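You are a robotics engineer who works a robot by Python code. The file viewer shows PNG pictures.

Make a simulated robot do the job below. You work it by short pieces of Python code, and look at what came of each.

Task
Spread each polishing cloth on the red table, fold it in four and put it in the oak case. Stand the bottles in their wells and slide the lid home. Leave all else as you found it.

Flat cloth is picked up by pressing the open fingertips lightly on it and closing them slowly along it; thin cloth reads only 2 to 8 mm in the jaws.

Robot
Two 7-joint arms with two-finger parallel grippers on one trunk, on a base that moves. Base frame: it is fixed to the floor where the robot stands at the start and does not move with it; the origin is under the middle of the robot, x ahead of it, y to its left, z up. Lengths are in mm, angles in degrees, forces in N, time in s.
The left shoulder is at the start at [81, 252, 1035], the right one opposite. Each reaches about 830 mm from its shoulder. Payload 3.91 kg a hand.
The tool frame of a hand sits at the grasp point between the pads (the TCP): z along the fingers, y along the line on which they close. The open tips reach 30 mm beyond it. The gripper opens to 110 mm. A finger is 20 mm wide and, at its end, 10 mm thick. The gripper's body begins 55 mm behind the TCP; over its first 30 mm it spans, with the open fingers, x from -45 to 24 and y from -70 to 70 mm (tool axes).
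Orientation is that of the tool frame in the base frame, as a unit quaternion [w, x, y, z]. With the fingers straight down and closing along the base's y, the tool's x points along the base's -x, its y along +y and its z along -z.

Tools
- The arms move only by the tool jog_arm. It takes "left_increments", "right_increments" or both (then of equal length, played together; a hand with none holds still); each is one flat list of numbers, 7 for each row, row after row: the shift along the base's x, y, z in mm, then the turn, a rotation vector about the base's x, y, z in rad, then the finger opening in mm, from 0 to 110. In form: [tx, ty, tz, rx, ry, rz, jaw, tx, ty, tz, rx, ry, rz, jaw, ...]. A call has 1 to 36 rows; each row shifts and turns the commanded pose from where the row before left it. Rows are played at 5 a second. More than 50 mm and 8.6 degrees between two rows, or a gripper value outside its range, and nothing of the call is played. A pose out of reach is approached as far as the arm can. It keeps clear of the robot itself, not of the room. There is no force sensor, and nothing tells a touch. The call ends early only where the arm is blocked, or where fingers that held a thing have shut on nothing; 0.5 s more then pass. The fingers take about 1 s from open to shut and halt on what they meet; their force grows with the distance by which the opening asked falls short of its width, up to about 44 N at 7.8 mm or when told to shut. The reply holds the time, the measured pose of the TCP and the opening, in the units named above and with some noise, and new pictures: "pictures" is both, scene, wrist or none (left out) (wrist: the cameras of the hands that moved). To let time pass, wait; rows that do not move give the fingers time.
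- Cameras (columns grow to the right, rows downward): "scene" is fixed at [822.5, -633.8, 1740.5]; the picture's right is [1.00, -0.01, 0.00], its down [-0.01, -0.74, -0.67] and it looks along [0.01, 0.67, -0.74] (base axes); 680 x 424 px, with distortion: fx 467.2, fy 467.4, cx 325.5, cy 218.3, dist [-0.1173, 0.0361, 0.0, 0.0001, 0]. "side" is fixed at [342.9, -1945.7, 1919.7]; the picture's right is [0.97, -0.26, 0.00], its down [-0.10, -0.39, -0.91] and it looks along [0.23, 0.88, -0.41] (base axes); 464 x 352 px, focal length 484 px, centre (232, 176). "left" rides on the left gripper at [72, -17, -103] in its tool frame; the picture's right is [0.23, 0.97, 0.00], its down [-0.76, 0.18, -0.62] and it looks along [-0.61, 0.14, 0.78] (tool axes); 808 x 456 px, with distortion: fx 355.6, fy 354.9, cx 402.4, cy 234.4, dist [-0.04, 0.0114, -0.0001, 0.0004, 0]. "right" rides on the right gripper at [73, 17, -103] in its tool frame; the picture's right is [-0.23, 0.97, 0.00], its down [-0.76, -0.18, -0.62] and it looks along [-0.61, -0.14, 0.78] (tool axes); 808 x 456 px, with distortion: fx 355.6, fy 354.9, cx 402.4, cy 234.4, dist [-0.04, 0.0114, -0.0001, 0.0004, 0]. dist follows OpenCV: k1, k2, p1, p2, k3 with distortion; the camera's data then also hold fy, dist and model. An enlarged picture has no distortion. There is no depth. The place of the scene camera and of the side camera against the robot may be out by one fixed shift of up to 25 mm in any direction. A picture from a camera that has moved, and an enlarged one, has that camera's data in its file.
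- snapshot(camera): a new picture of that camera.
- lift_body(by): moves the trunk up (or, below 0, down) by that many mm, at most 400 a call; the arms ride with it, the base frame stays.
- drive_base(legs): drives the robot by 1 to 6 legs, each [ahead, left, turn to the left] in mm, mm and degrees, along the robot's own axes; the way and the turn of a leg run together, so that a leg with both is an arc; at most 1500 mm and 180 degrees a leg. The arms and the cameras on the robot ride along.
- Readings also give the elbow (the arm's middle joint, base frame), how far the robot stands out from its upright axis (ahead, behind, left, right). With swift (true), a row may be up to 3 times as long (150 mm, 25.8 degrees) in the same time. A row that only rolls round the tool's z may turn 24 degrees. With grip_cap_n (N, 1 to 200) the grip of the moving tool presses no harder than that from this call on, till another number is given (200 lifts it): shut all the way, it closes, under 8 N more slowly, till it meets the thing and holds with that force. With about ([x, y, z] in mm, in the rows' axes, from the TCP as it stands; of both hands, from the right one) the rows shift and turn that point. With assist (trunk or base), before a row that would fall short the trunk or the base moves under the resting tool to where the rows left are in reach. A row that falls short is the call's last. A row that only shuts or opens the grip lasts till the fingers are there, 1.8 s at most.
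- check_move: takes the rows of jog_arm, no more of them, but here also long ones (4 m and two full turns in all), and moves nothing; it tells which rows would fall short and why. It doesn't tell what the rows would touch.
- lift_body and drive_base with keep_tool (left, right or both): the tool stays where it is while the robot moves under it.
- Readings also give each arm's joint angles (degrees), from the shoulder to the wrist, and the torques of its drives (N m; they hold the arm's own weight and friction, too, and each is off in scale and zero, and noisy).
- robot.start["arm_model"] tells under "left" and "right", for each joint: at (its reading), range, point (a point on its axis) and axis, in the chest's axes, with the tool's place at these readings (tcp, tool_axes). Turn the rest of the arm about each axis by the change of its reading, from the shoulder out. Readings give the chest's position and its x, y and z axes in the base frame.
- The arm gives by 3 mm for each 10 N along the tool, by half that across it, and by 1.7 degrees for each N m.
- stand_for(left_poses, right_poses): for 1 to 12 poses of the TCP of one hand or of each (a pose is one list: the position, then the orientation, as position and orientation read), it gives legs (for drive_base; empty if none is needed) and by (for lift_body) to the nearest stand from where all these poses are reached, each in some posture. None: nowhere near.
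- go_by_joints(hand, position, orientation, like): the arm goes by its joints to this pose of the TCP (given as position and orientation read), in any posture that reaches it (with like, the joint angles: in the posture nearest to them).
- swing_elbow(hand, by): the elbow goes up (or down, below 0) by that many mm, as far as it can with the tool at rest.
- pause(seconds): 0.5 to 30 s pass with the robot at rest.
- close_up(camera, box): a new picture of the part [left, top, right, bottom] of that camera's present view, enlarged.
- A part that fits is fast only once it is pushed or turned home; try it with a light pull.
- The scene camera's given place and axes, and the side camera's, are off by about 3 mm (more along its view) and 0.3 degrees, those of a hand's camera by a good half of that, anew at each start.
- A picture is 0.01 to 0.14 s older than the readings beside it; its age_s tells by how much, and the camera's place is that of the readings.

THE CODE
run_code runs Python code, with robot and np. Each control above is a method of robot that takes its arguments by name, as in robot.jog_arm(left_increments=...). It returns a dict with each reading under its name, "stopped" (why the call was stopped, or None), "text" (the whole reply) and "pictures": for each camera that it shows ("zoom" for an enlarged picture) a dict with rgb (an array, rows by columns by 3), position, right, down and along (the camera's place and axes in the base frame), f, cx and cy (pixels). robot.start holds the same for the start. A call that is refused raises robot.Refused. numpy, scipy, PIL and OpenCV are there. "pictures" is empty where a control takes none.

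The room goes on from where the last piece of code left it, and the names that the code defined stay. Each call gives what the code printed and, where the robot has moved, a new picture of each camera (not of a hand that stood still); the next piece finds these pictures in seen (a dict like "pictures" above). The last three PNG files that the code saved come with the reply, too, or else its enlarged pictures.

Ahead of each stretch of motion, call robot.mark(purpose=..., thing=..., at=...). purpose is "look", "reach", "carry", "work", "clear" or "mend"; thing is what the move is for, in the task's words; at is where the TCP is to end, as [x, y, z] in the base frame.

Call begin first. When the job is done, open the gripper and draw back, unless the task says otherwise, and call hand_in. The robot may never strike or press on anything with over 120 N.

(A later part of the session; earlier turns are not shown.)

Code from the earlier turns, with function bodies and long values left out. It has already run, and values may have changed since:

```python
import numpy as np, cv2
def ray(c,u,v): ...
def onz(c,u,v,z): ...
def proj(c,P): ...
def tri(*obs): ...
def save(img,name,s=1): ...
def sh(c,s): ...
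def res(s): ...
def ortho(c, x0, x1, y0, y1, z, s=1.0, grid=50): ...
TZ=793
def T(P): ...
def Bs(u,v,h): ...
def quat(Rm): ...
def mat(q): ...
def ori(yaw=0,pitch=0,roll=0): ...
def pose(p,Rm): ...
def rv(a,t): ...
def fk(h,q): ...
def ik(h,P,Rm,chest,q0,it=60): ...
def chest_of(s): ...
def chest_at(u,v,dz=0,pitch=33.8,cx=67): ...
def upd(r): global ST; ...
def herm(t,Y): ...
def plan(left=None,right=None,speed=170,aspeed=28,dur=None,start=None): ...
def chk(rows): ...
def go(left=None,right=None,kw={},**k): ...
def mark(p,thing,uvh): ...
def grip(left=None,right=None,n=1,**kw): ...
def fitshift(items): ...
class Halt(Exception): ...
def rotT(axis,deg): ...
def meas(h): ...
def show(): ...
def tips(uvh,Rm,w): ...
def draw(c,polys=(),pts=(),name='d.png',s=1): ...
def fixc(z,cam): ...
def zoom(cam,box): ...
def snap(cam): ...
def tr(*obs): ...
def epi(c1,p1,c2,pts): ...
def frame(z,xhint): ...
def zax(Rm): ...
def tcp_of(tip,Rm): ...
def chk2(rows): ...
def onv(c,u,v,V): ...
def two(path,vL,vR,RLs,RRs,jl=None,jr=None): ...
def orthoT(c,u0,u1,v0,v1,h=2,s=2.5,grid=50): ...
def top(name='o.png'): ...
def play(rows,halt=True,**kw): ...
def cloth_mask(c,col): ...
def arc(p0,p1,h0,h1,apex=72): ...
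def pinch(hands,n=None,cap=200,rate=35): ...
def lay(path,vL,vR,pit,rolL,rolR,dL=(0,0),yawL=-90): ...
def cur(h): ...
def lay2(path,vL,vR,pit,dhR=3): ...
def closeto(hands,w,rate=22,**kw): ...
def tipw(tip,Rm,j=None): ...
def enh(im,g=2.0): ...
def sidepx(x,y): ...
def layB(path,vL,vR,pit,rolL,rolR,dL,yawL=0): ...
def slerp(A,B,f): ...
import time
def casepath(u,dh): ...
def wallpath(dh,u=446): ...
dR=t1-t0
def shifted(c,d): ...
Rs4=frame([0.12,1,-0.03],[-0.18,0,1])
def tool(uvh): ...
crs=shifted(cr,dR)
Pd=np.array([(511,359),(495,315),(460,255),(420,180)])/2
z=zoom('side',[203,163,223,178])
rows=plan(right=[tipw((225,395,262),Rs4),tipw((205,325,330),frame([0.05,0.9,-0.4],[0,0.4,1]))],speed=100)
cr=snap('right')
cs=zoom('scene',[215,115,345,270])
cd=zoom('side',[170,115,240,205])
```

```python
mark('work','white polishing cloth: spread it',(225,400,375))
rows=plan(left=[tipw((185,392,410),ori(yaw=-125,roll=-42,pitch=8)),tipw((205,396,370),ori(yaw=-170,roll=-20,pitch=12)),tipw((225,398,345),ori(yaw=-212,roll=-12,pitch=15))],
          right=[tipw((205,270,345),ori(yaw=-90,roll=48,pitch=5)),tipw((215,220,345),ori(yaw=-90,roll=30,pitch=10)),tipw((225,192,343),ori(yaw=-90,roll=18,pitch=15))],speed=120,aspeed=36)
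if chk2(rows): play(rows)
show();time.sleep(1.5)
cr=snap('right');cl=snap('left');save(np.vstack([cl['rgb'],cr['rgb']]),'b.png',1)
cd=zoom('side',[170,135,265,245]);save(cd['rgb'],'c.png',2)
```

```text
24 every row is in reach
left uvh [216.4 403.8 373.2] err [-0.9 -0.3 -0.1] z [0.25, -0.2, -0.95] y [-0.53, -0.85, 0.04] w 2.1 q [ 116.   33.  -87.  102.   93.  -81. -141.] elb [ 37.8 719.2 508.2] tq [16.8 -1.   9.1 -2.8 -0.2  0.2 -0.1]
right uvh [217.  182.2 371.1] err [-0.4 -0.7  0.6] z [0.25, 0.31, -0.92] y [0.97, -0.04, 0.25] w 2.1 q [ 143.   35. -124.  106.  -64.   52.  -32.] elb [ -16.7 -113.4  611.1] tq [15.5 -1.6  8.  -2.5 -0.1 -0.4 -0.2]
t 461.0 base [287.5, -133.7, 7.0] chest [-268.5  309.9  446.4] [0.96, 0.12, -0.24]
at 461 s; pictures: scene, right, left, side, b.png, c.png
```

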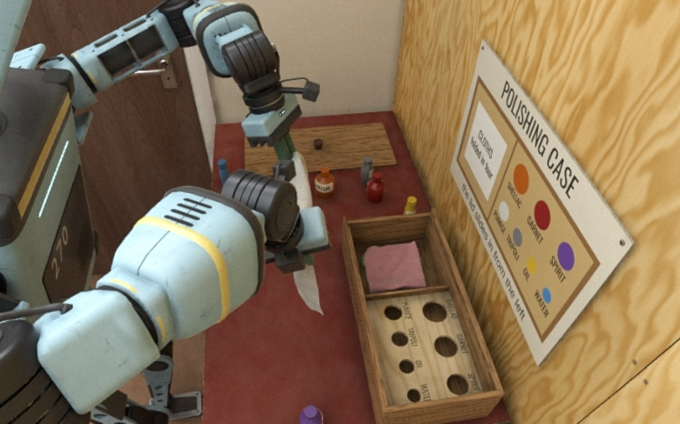

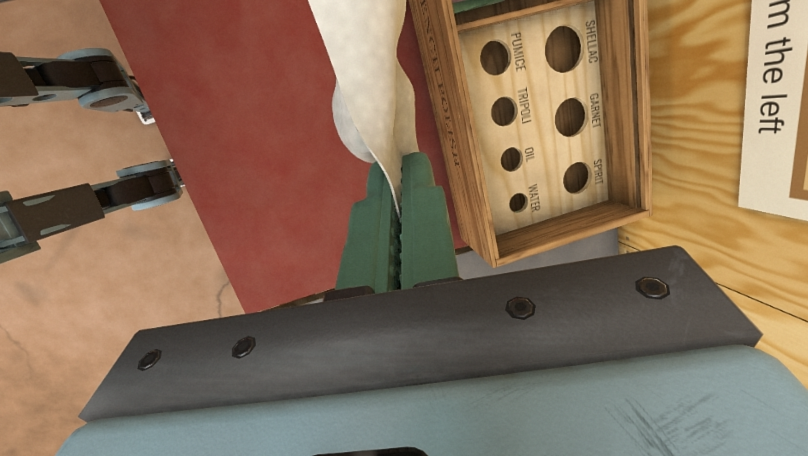

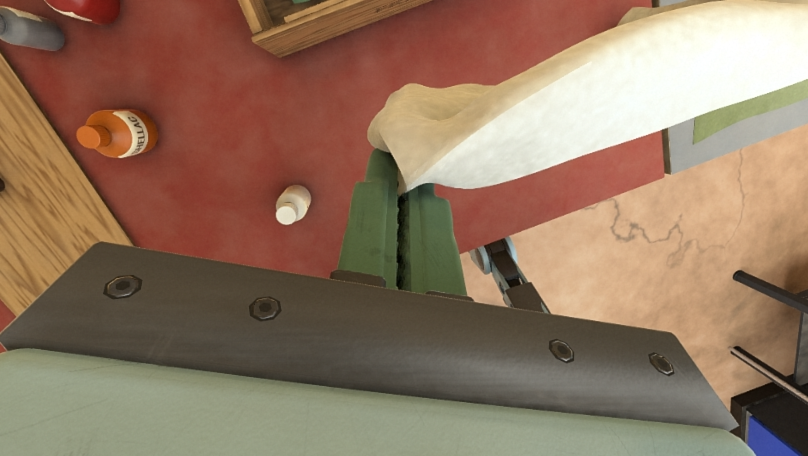

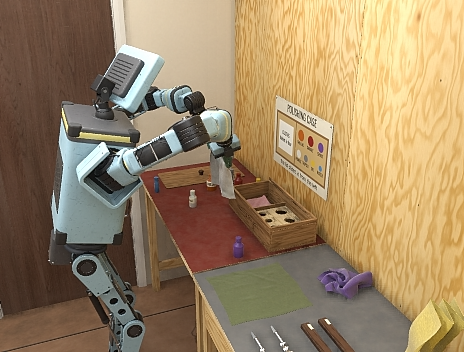

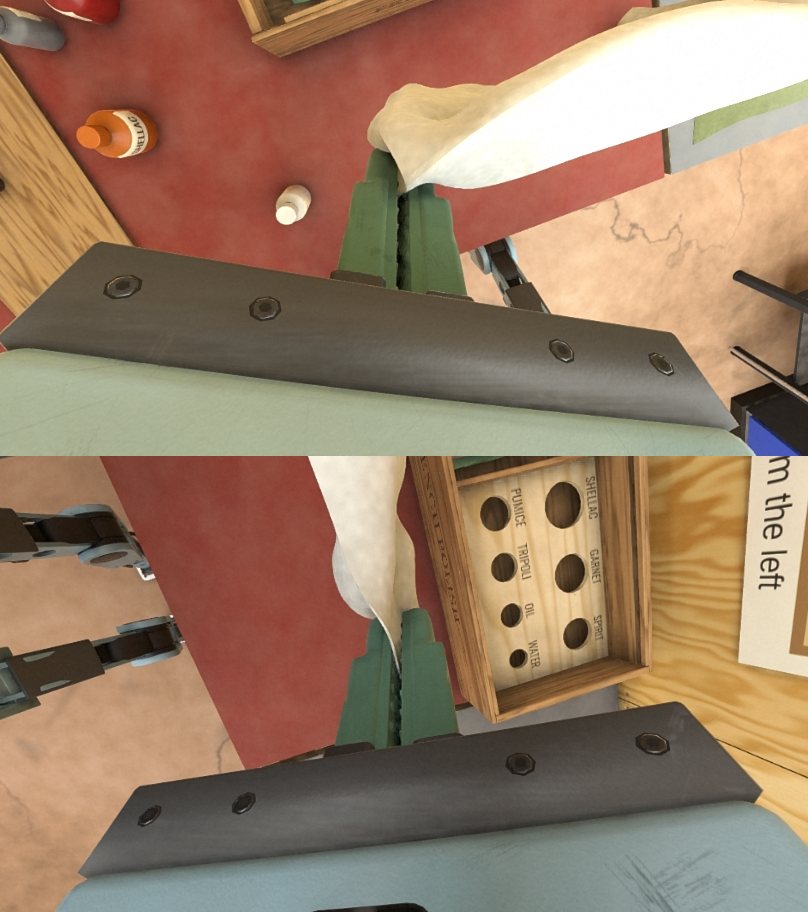

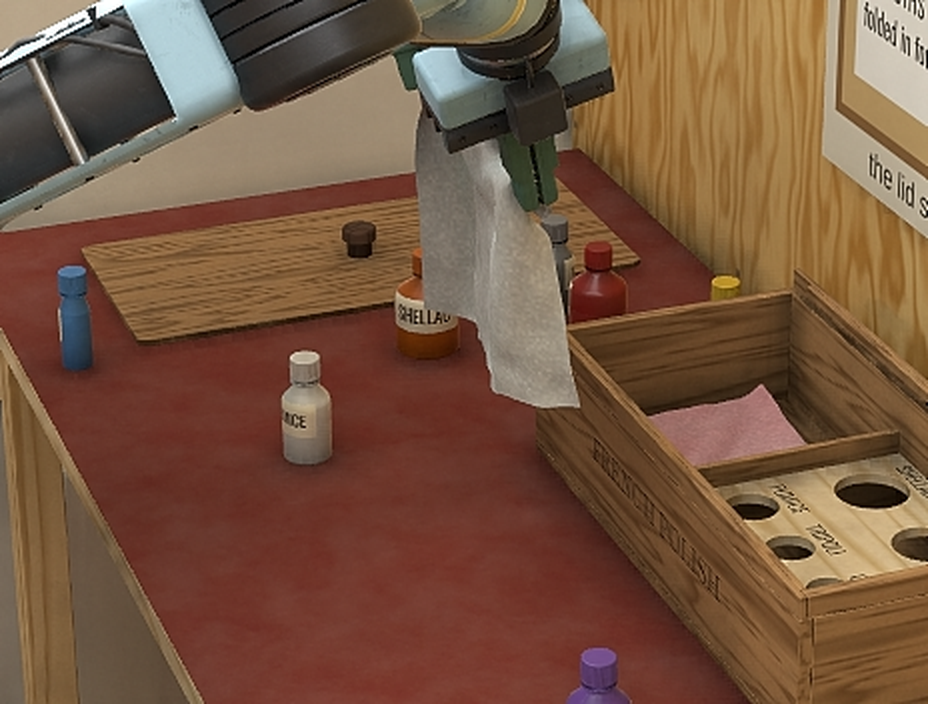

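```python
cs=zoom('scene',[270,140,350,325]);save(cs['rgb'],'a.png',2.2)
cd=zoom('side',[205,150,250,205]);save(cd['rgb'],'b.png',2.6)
cl=zoom('left',[330,0,808,220]);save(cl['rgb'],'c.png',1.4)
```

```text
at 461 s; pictures: a.png, b.png, c.png
```

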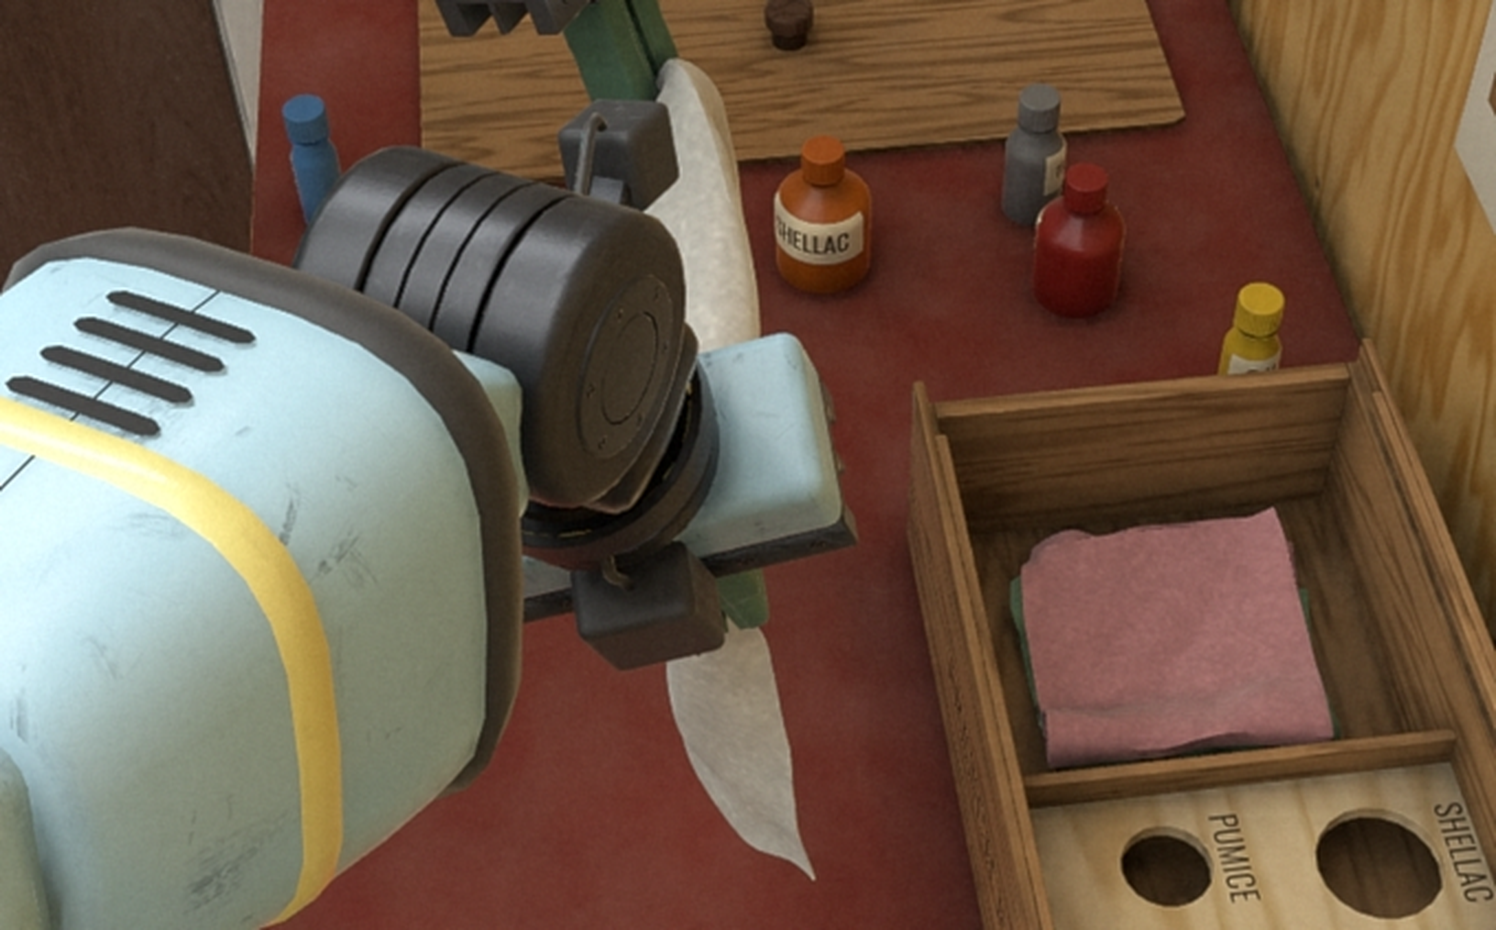

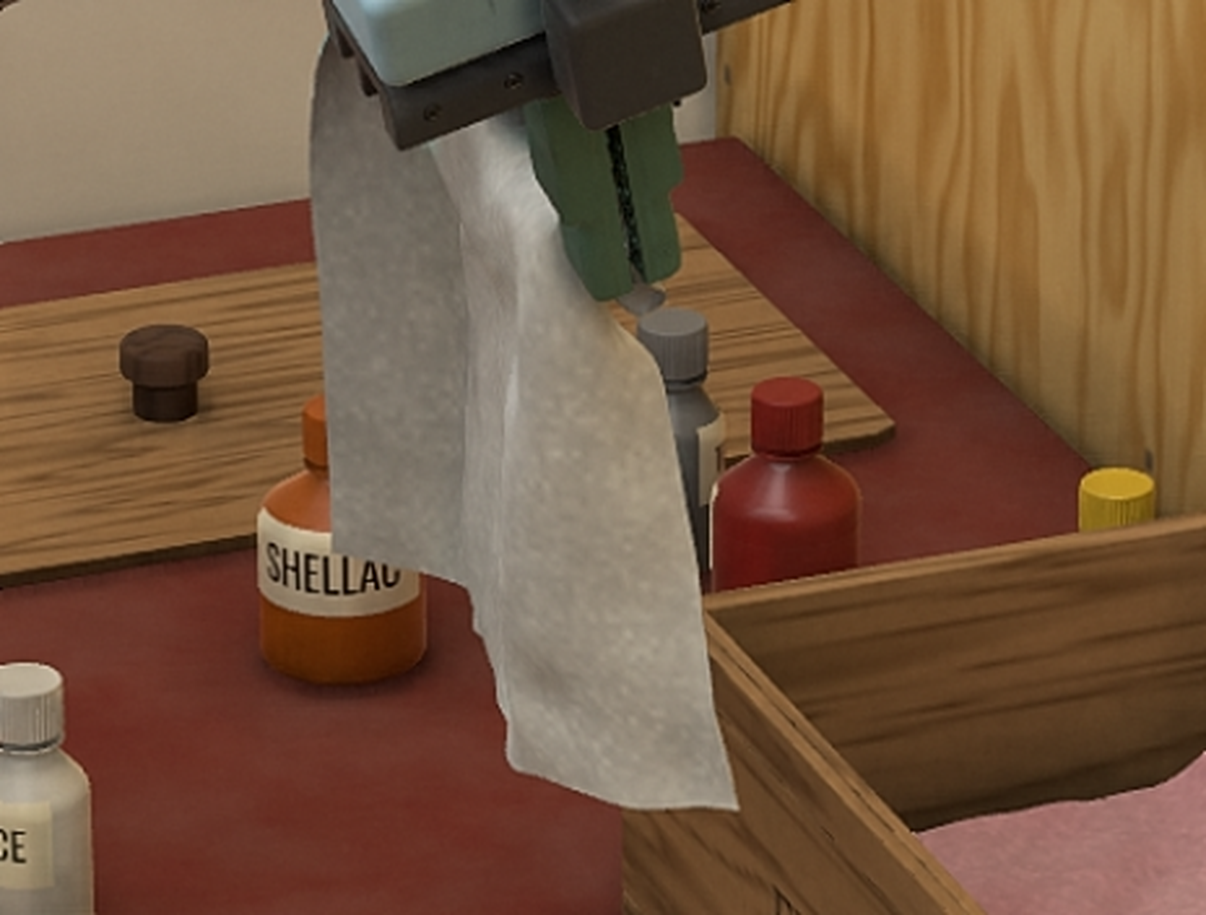

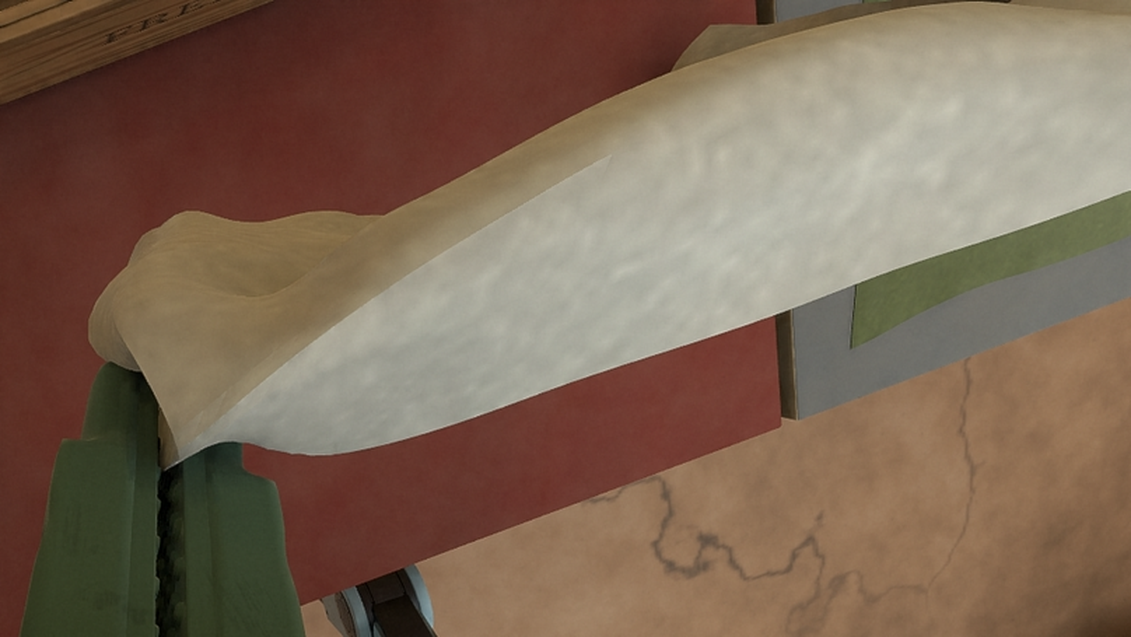

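```python
K=tr((cs,815/2.2,880/2.2),(cd,738/2.6,808/2.6))
for h in (K[2]-10,K[2],K[2]+10,K[2]+20): print(np.round(T(onz(cd,332/2.6,552/2.6,TZ+h))),np.round(T(onz(cd,468/2.6,588/2.6,TZ+h))),np.round(T(onz(cd,510/2.6,765/2.6,TZ+h))))
def LR(u,h,p,vl=404,vr=188,rl=10,rr=16,yaw=-212,dh=0):
    return tipw((u,vl,h+dh),ori(yaw=yaw,roll=-rl,pitch=p)),tipw((u,vr,h),ori(yaw=-90,roll=rr,pitch=p))
W=[LR(300,385,24),LR(385,385,32),LR(385,318,30)]
rows=plan(left=[w[0] for w in W],right=[w[1] for w in W],speed=[120,100,90]);print(chk2(rows))
```

```text
[250.8 174.8 194.7] [1.4, 1.4]
[213. 378. 185.] [239. 343. 185.] [212. 239. 185.]
[206. 357. 195.] [232. 323. 195.] [205. 220. 195.]
[199. 337. 205.] [225. 303. 205.] [198. 201. 205.]
[192. 317. 215.] [217. 283. 215.] [191. 182. 215.]
12 every row is in reach
True
at 461 s; pictures: scene, side
```

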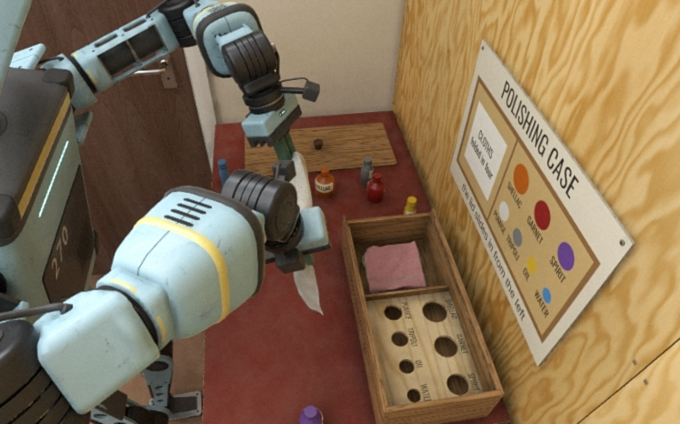

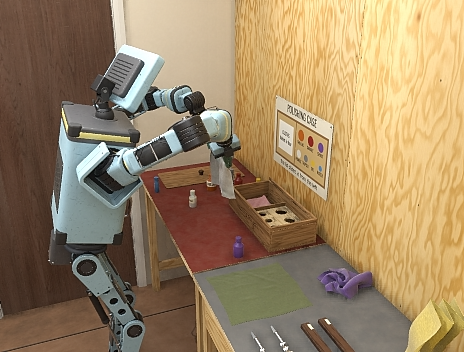

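```python
W=[LR(300,345,23,vl=402,vr=189),LR(380,335,30,vl=404,vr=187)]
rows=plan(left=[w[0] for w in W],right=[w[1] for w in W],speed=[110,80])
if chk2(rows): play(rows)
show();time.sleep(1.5)
cr=snap('right');cl=snap('left');save(np.vstack([cl['rgb'],cr['rgb']]),'b.png',1)
cd=zoom('side',[225,145,285,215]);save(cd['rgb'],'c.png',2.4)
cs=zoom('scene',[330,140,450,330]);save(cs['rgb'],'a.png',2)
```

```text
9 every row is in reach
left uvh [364.3 408.1 360.2] err [-0.8 -0.9 -0.3] z [0.5, -0.17, -0.85] y [-0.5, -0.86, -0.12] w 2.1 q [ 112.   24.  -90.   77.   78.  -70. -156.] elb [ 64.7 667.5 489. ] tq [19.8  0.5  8.8 -2.2 -0.5  0.2 -0.1]
right uvh [364.8 178.3 360.2] err [-0.4 -0.8  0.3] z [0.49, 0.26, -0.83] y [0.87, -0.07, 0.49] w 2.1 q [ 132.   25. -123.   80.  -72.   44.  -41.] elb [ 34.  -59.9 575.1] tq [20.4 -0.5  7.4 -2.8 -0.4 -0.5 -0.1]
t 463.7 base [287.5, -133.7, 7.0] chest [-268.5  310.1  446.2] [0.96, 0.12, -0.24]
at 464 s; pictures: scene, right, left, side, b.png, c.png, a.png
```

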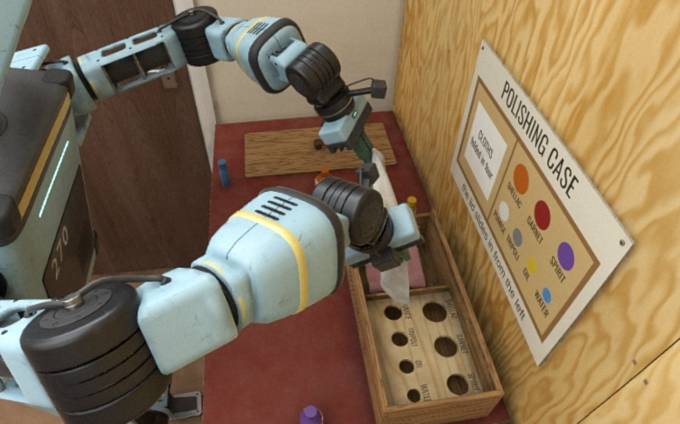

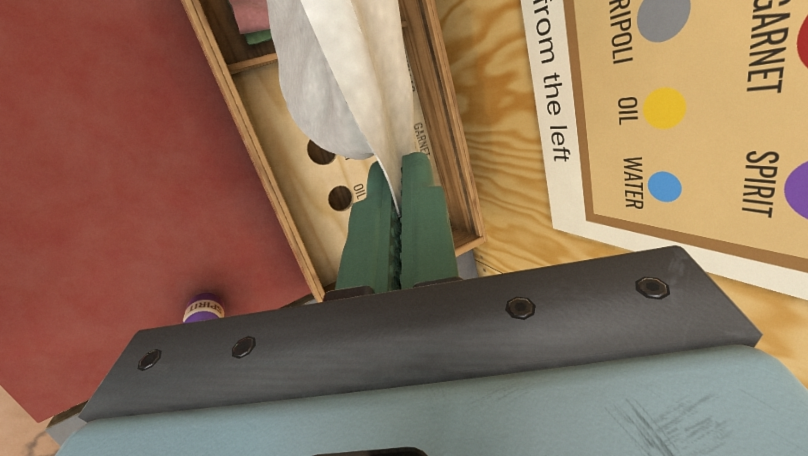

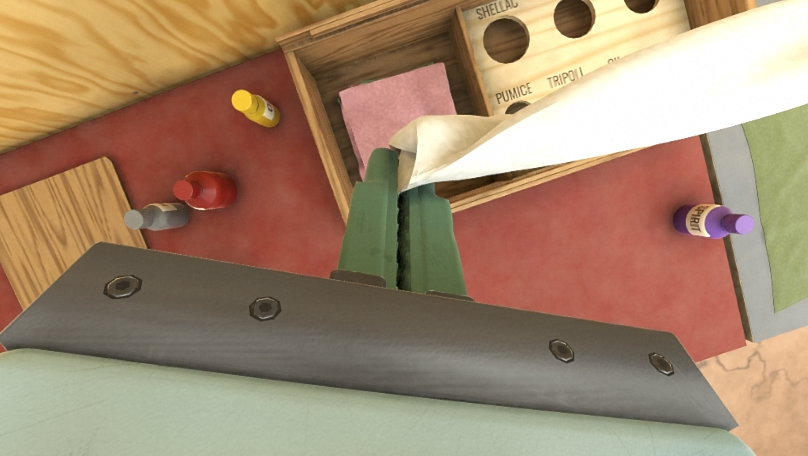

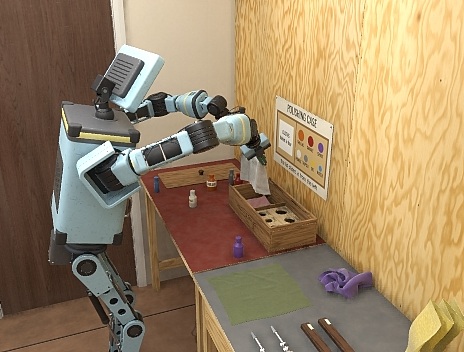

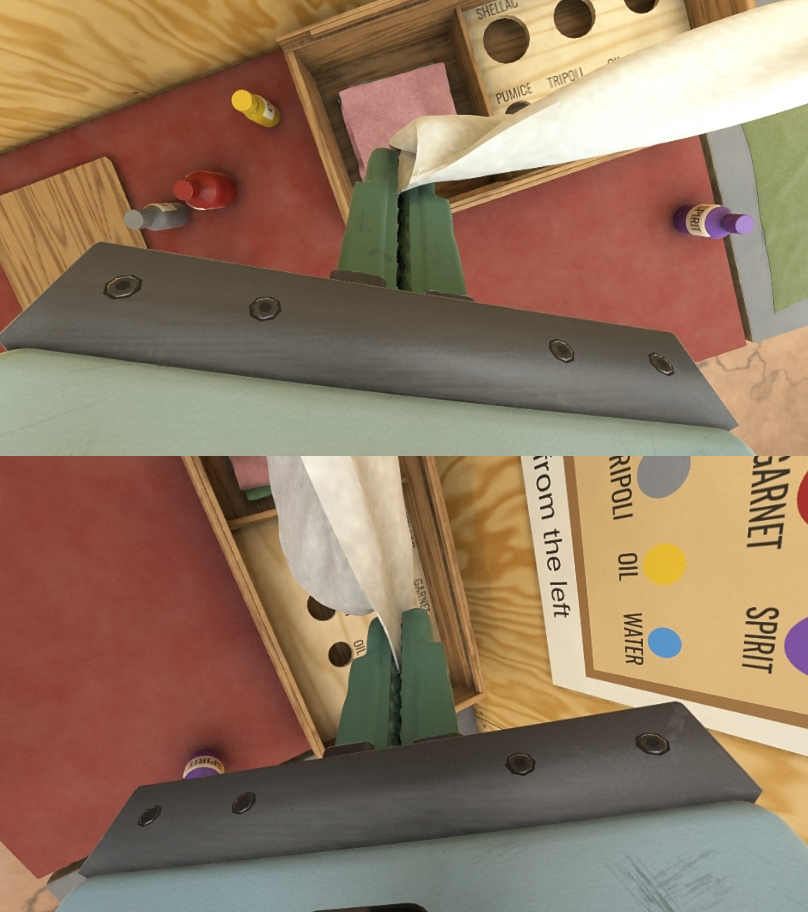

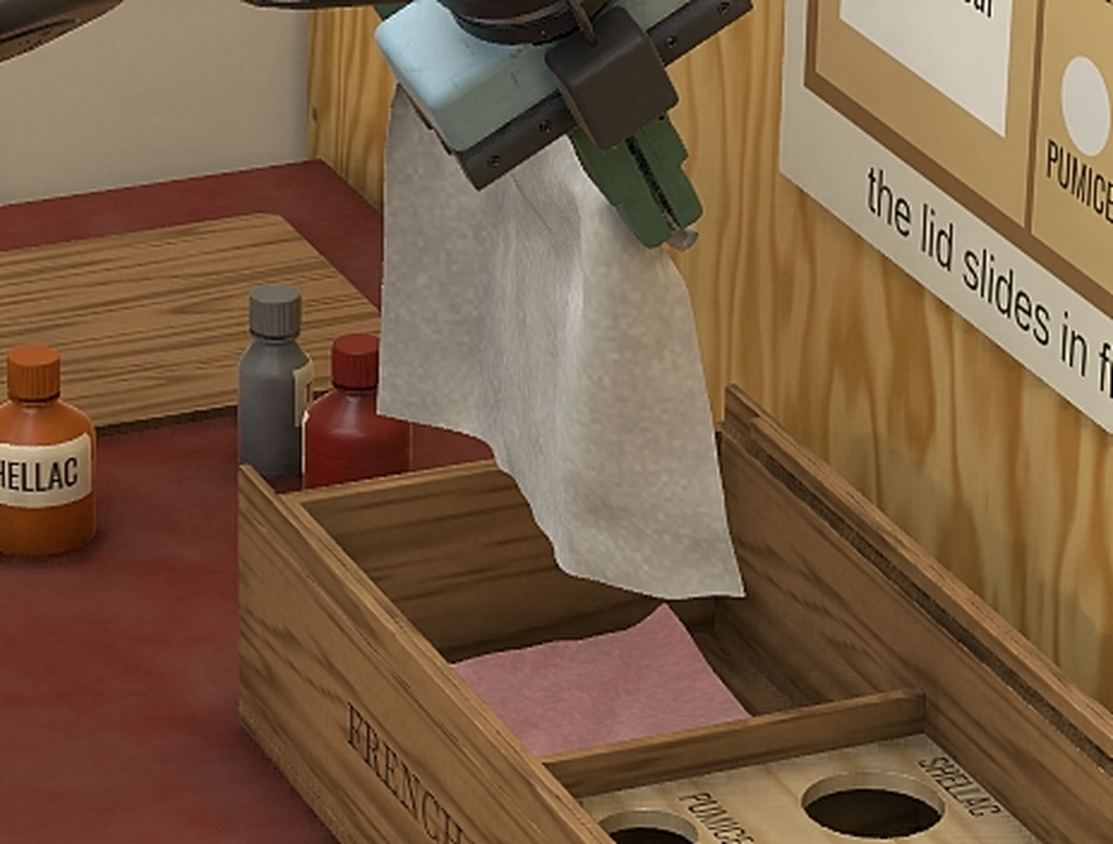

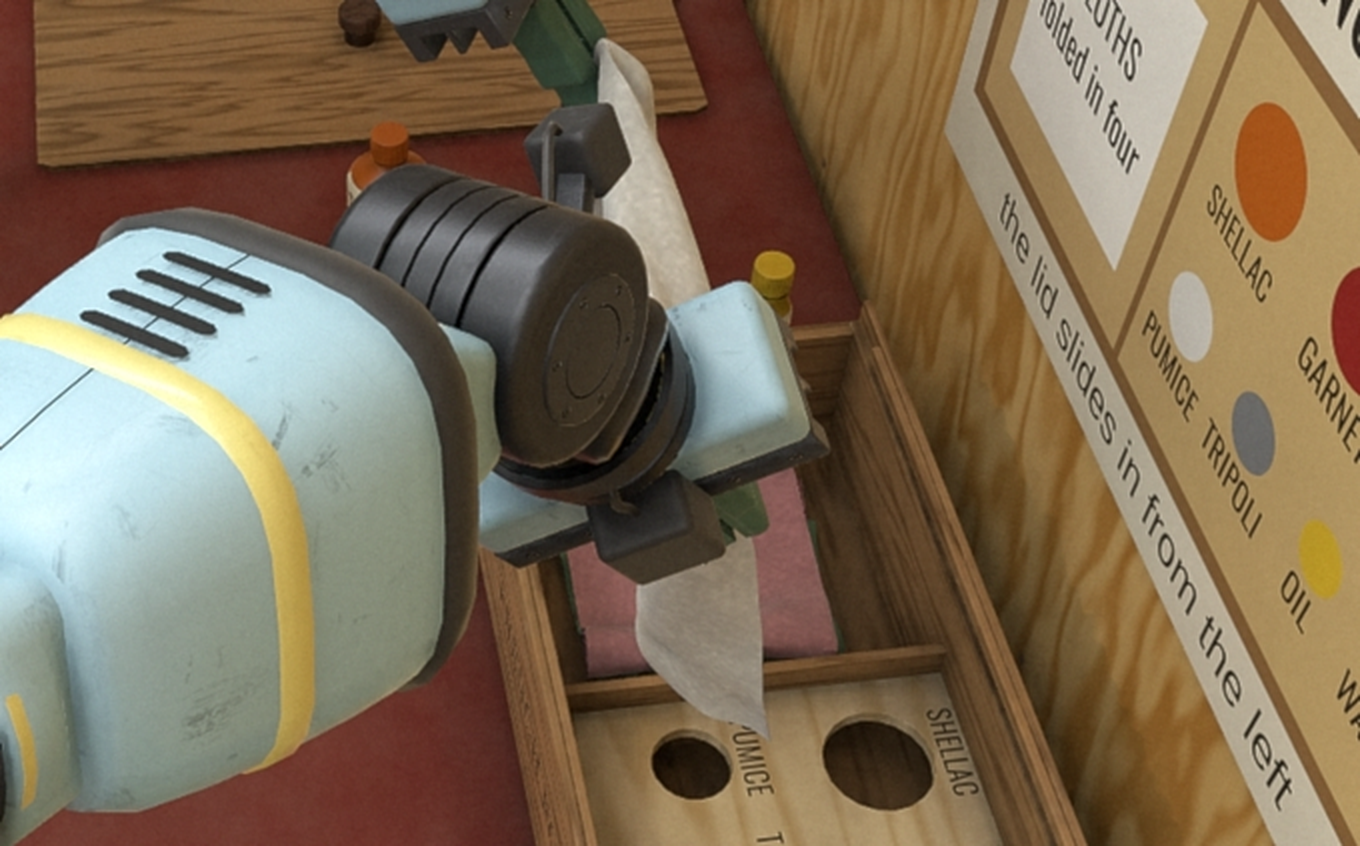

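```python
show()
K=tr((cs,767/2,740/2),(cd,745/2.4,597/2.4))
for h in (K[2]-15,K[2],K[2]+15): print('bulge',np.round(T(onz(cs,637/2,625/2,TZ+h))),'Q',np.round(T(onz(cd,377/2.4,414/2.4,TZ+h))),'rc',np.round(T(onz(cr,283,100,TZ+h+7))))
```

```text
left uvh [364.3 408.1 360.2] err [-0.8 -0.9 -0.3] z [0.5, -0.17, -0.85] y [-0.5, -0.86, -0.12] w 2.1 q [ 112.   24.  -90.   77.   78.  -70. -156.] elb [ 64.7 667.5 489. ] tq [19.8  0.5  8.8 -2.2 -0.5  0.2 -0.1]
right uvh [364.8 178.3 360.2] err [-0.4 -0.8  0.3] z [0.49, 0.26, -0.83] y [0.87, -0.07, 0.49] w 2.1 q [ 132.   25. -123.   80.  -72.   44.  -41.] elb [ 34.  -59.9 575.1] tq [20.4 -0.5  7.4 -2.8 -0.4 -0.5 -0.1]
t 463.7 base [287.5, -133.7, 7.0] chest [-268.5  310.1  446.2] [0.96, 0.12, -0.24]
[412.7 176.4 183.7] [0.2, 0.2]
bulge [375. 249. 169.] Q [364. 401. 169.] rc [368. 238. 176.]
bulge [371. 239. 184.] Q [351. 370. 184.] rc [366. 237. 191.]
bulge [368. 230. 199.] Q [339. 340. 199.] rc [364. 236. 206.]
at 464 s; pictures: none, as the robot has not moved
```

```python
mark('work','white polishing cloth: spread it',(62,404,43))
PP=[(385,245,30,30,0,0),(335,238,28,28,0,0),(280,205,24,26,0,0),(235,160,18,24,-2,0),(203,110,12,22,-5,0),(178,65,6,20,-8,-2),(135,34,0,19,-12,-4),(76,18,-8,18,-15,-6)]
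L=[tipw((u+du,404,h+dh),ori(yaw=-212-i*1.5,roll=-10+i*0.7,pitch=pl)) for i,(u,h,pl,pr,du,dh) in enumerate(PP)]
Rr_=[tipw((u,187,h),ori(yaw=-90,roll=16-i*0.7,pitch=pr)) for i,(u,h,pl,pr,du,dh) in enumerate(PP)]
rows=plan(left=L,right=Rr_,speed=[100,80,100,100,100,100,100,80])
if chk2(rows): play(rows)
show();time.sleep(0.5)
cr=snap('right');cl=snap('left');save(np.vstack([cl['rgb'],cr['rgb']]),'b.png',1)
cd=zoom('side',[155,185,255,265]);save(cd['rgb'],'c.png',2.2)
a=top()
```

```text
26 every row is in reach
left uvh [ 63.8 405.7  42. ] err [-1.4 -1.   0.4] z [-0.14, -0.09, -0.99] y [-0.67, -0.73, 0.16] w 2.1 q [  86.   30. -108.  108.   76.  -67. -142.] elb [ 35.6 704.1 342.9] tq [14.3 -0.5  7.8  0.9  0.1 -0.  -0.1]
right uvh [ 66.4 180.9  46.3] err [-0.4 -0.4  0.3] z [0.31, 0.19, -0.93] y [0.95, -0.03, 0.31] w 2.1 q [  94.   37. -125.  125. -146.   57.   21.] elb [  25.5 -121.6  378. ] tq [13.2  0.5  6.4  3.4 -0.3 -0.1 -0.2]
t 470.1 base [287.5, -133.7, 7.0] chest [-268.9  310.   446.8] [0.97, 0.12, -0.23]
at 470 s; pictures: scene, right, left, side, b.png, c.png, o.png
```

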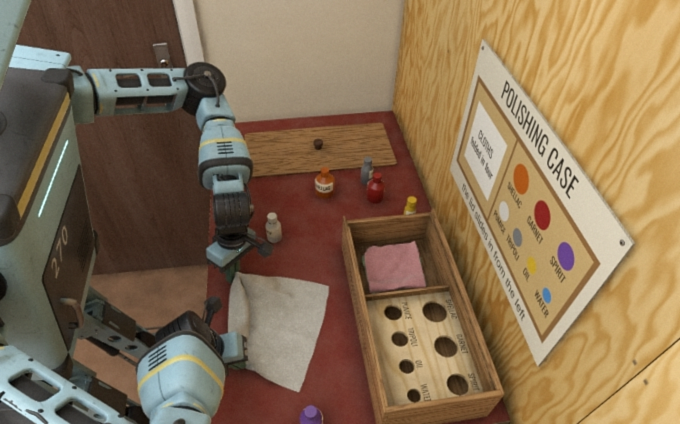

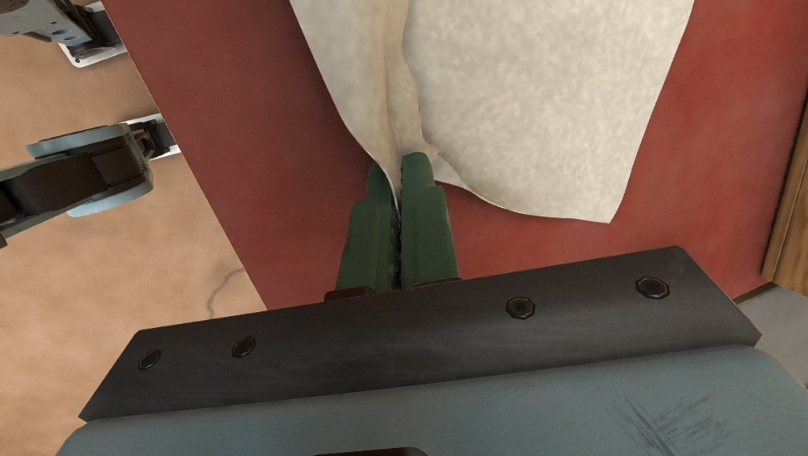

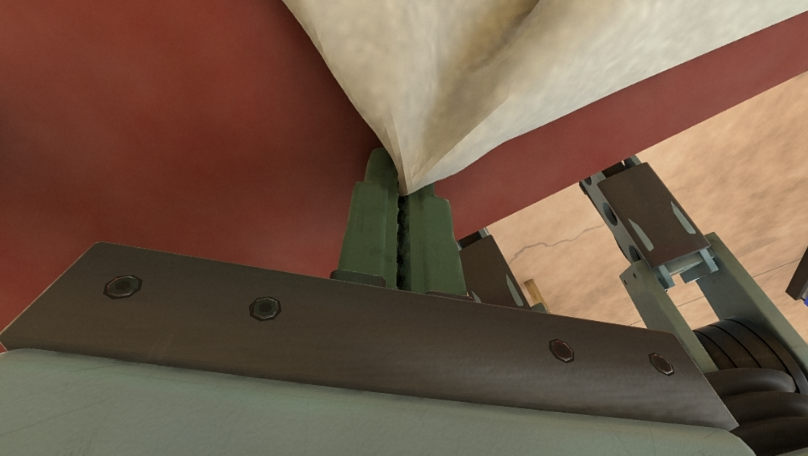

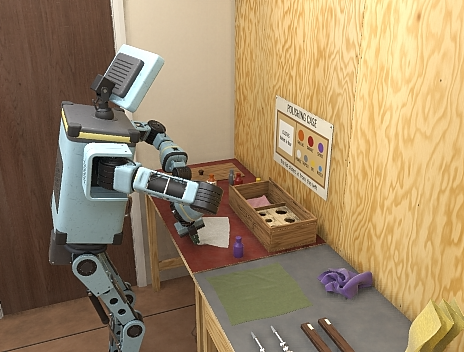

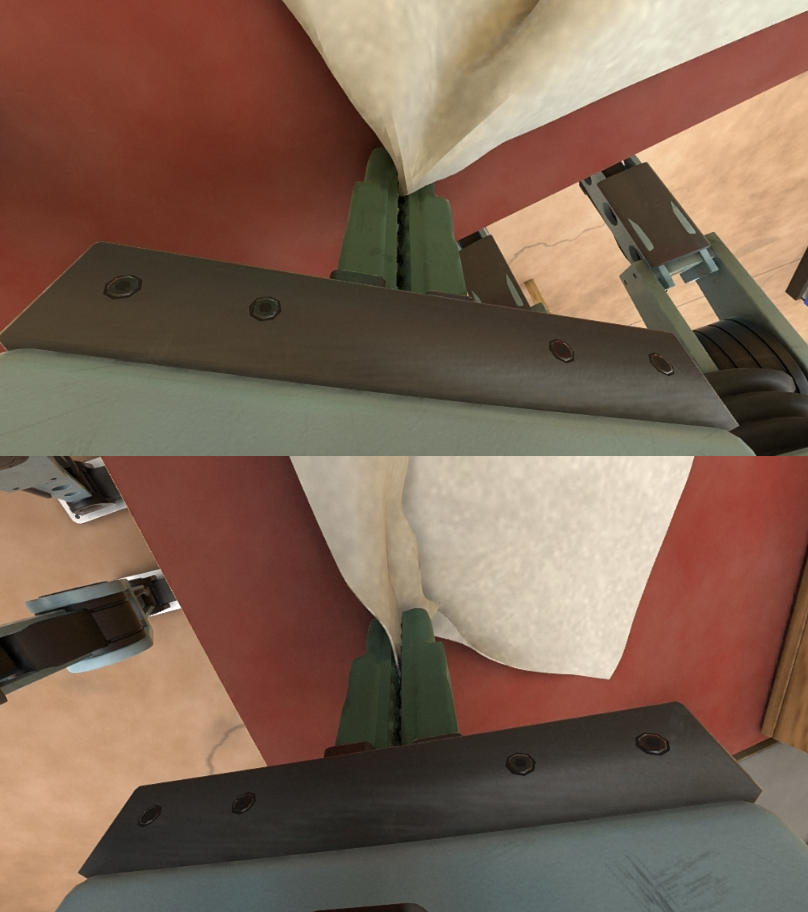

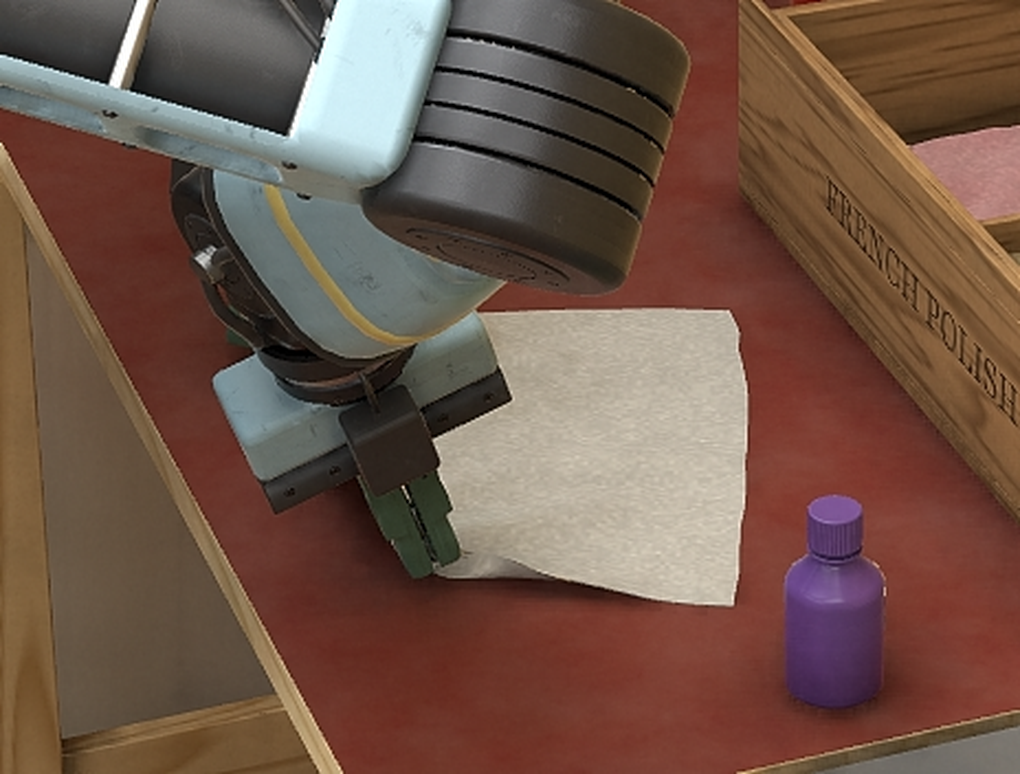

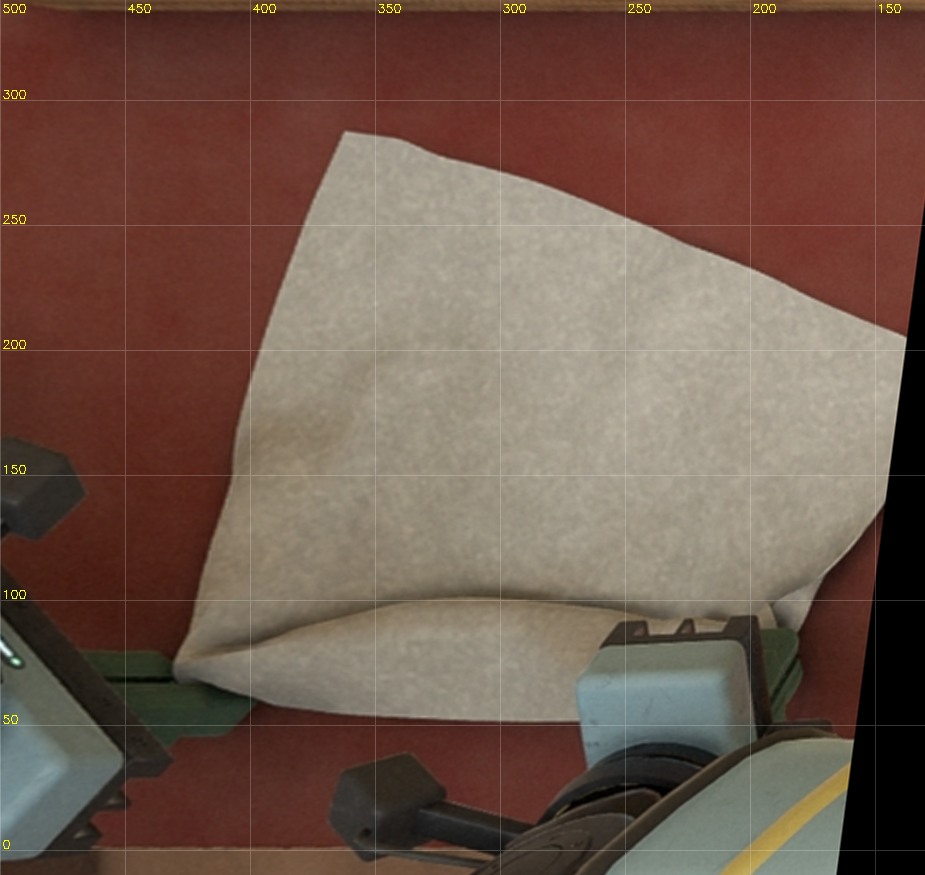

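```python
cr=zoom('right',[280,20,560,250]);save(cr['rgb'],'a.png',1.4)
cd=zoom('side',[186,230,216,254]);save(cd['rgb'],'b.png',2.4)
cs=zoom('scene',[215,325,285,385]);save(cs['rgb'],'c.png',1.6)
```

```text
at 470 s; pictures: a.png, b.png, c.png
```

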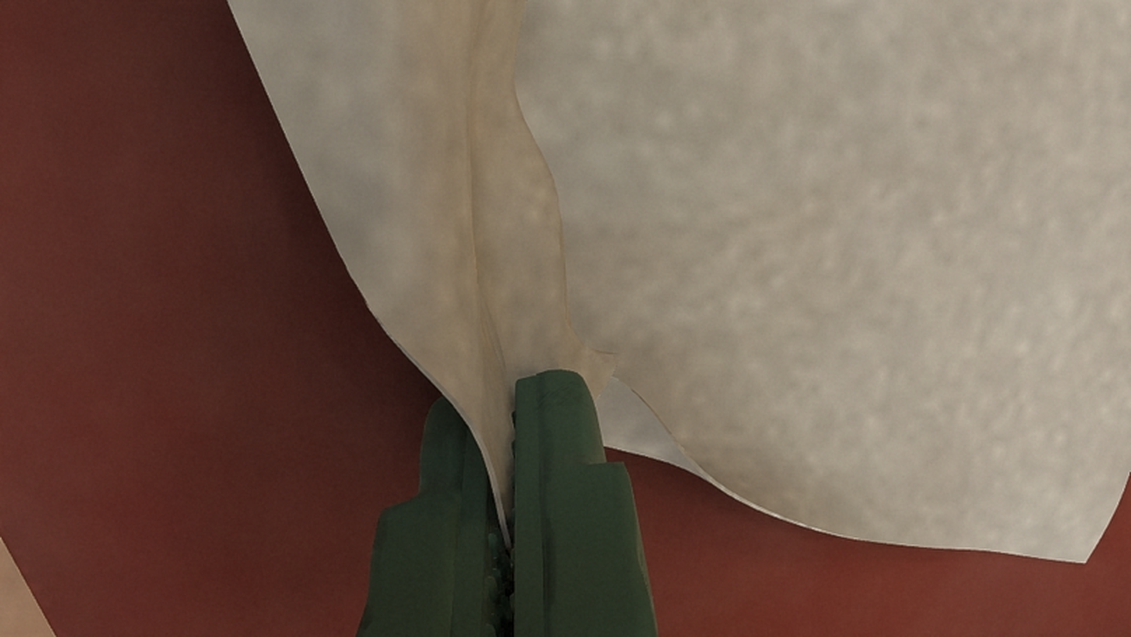

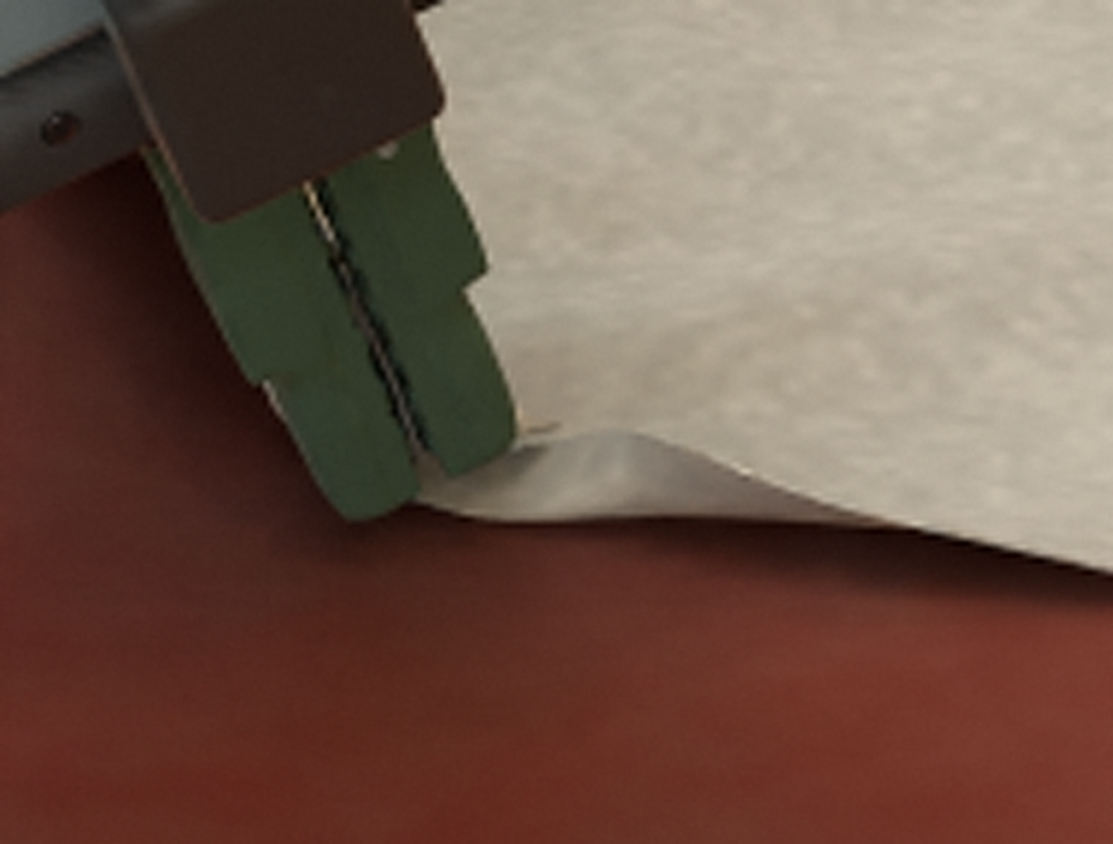

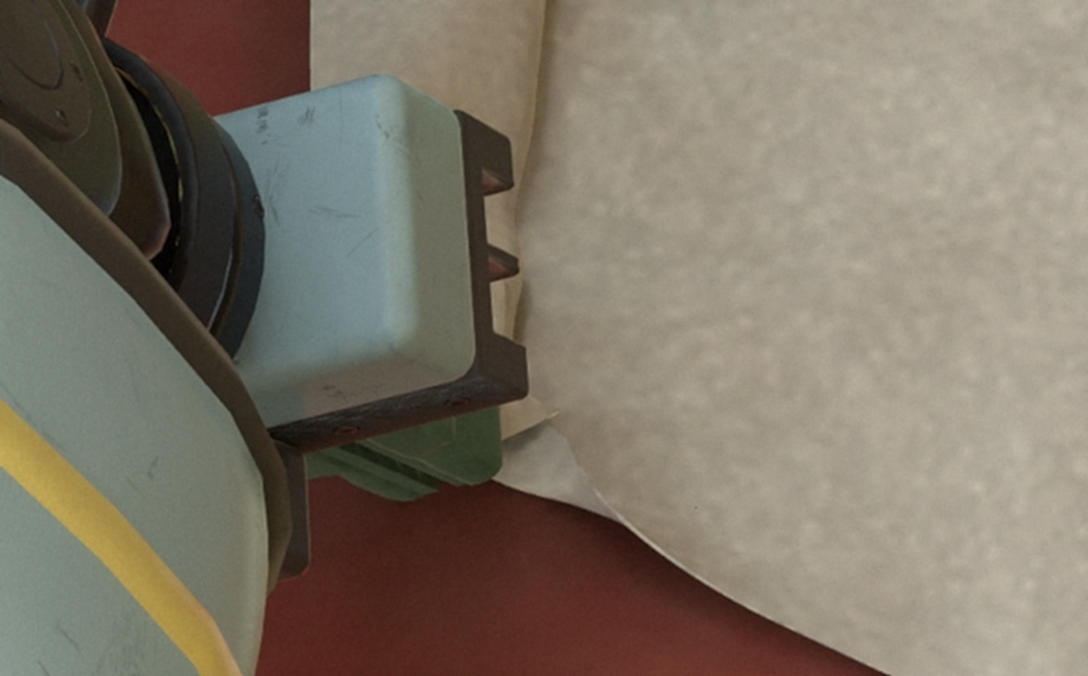

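```python
mark('mend','white polishing cloth: pleat at the right corner',(52,172,110))
Rq=ori(yaw=-90,roll=11,pitch=18)
rows=plan(right=[tipw((66,187,20),Rq,34),tipw((58,178,48),ori(yaw=-90,roll=8,pitch=12),36),tipw((55,172,85),ori(yaw=-90,roll=4,pitch=5),36)],speed=70,dur=[0.9,0.4,0.4])
if chk2(rows): play(rows)
show();time.sleep(0.5)
cr=snap('right');save(cr['rgb'],'a.png',1.4)
cd=zoom('side',[180,222,225,258]);save(cd['rgb'],'b.png',2.4)
cs=zoom('scene',[205,290,305,395]);save(cs['rgb'],'c.png',1.8)
```

```text
10 every row is in reach
left uvh [ 63.9 405.7  41.6] err [-1.3 -1.   0. ] z [-0.14, -0.09, -0.99] y [-0.67, -0.73, 0.16] w 2.1 q [  86.   30. -108.  108.   76.  -67. -142.] elb [ 35.6 704.1 342.9] tq [15.1  0.2  8.2  0.9  0.1 -0.1 -0.1]
right uvh [ 51.4 169.4 115. ] err [-1.  -0.5  0.2] z [0.08, 0.07, -0.99] y [1.0, -0.0, 0.08] w 34.6 q [ 108.   36. -124.  129. -114.   60.    8.] elb [  35.2 -117.9  447.1] tq [14.1 -0.6  7.1  2.2 -0.2  0.1 -0.2]
t 473.5 base [287.5, -133.7, 7.0] chest [-268.8  310.   446.8] [0.97, 0.12, -0.23]
at 473 s; pictures: scene, right, side, a.png, b.png, c.png
```

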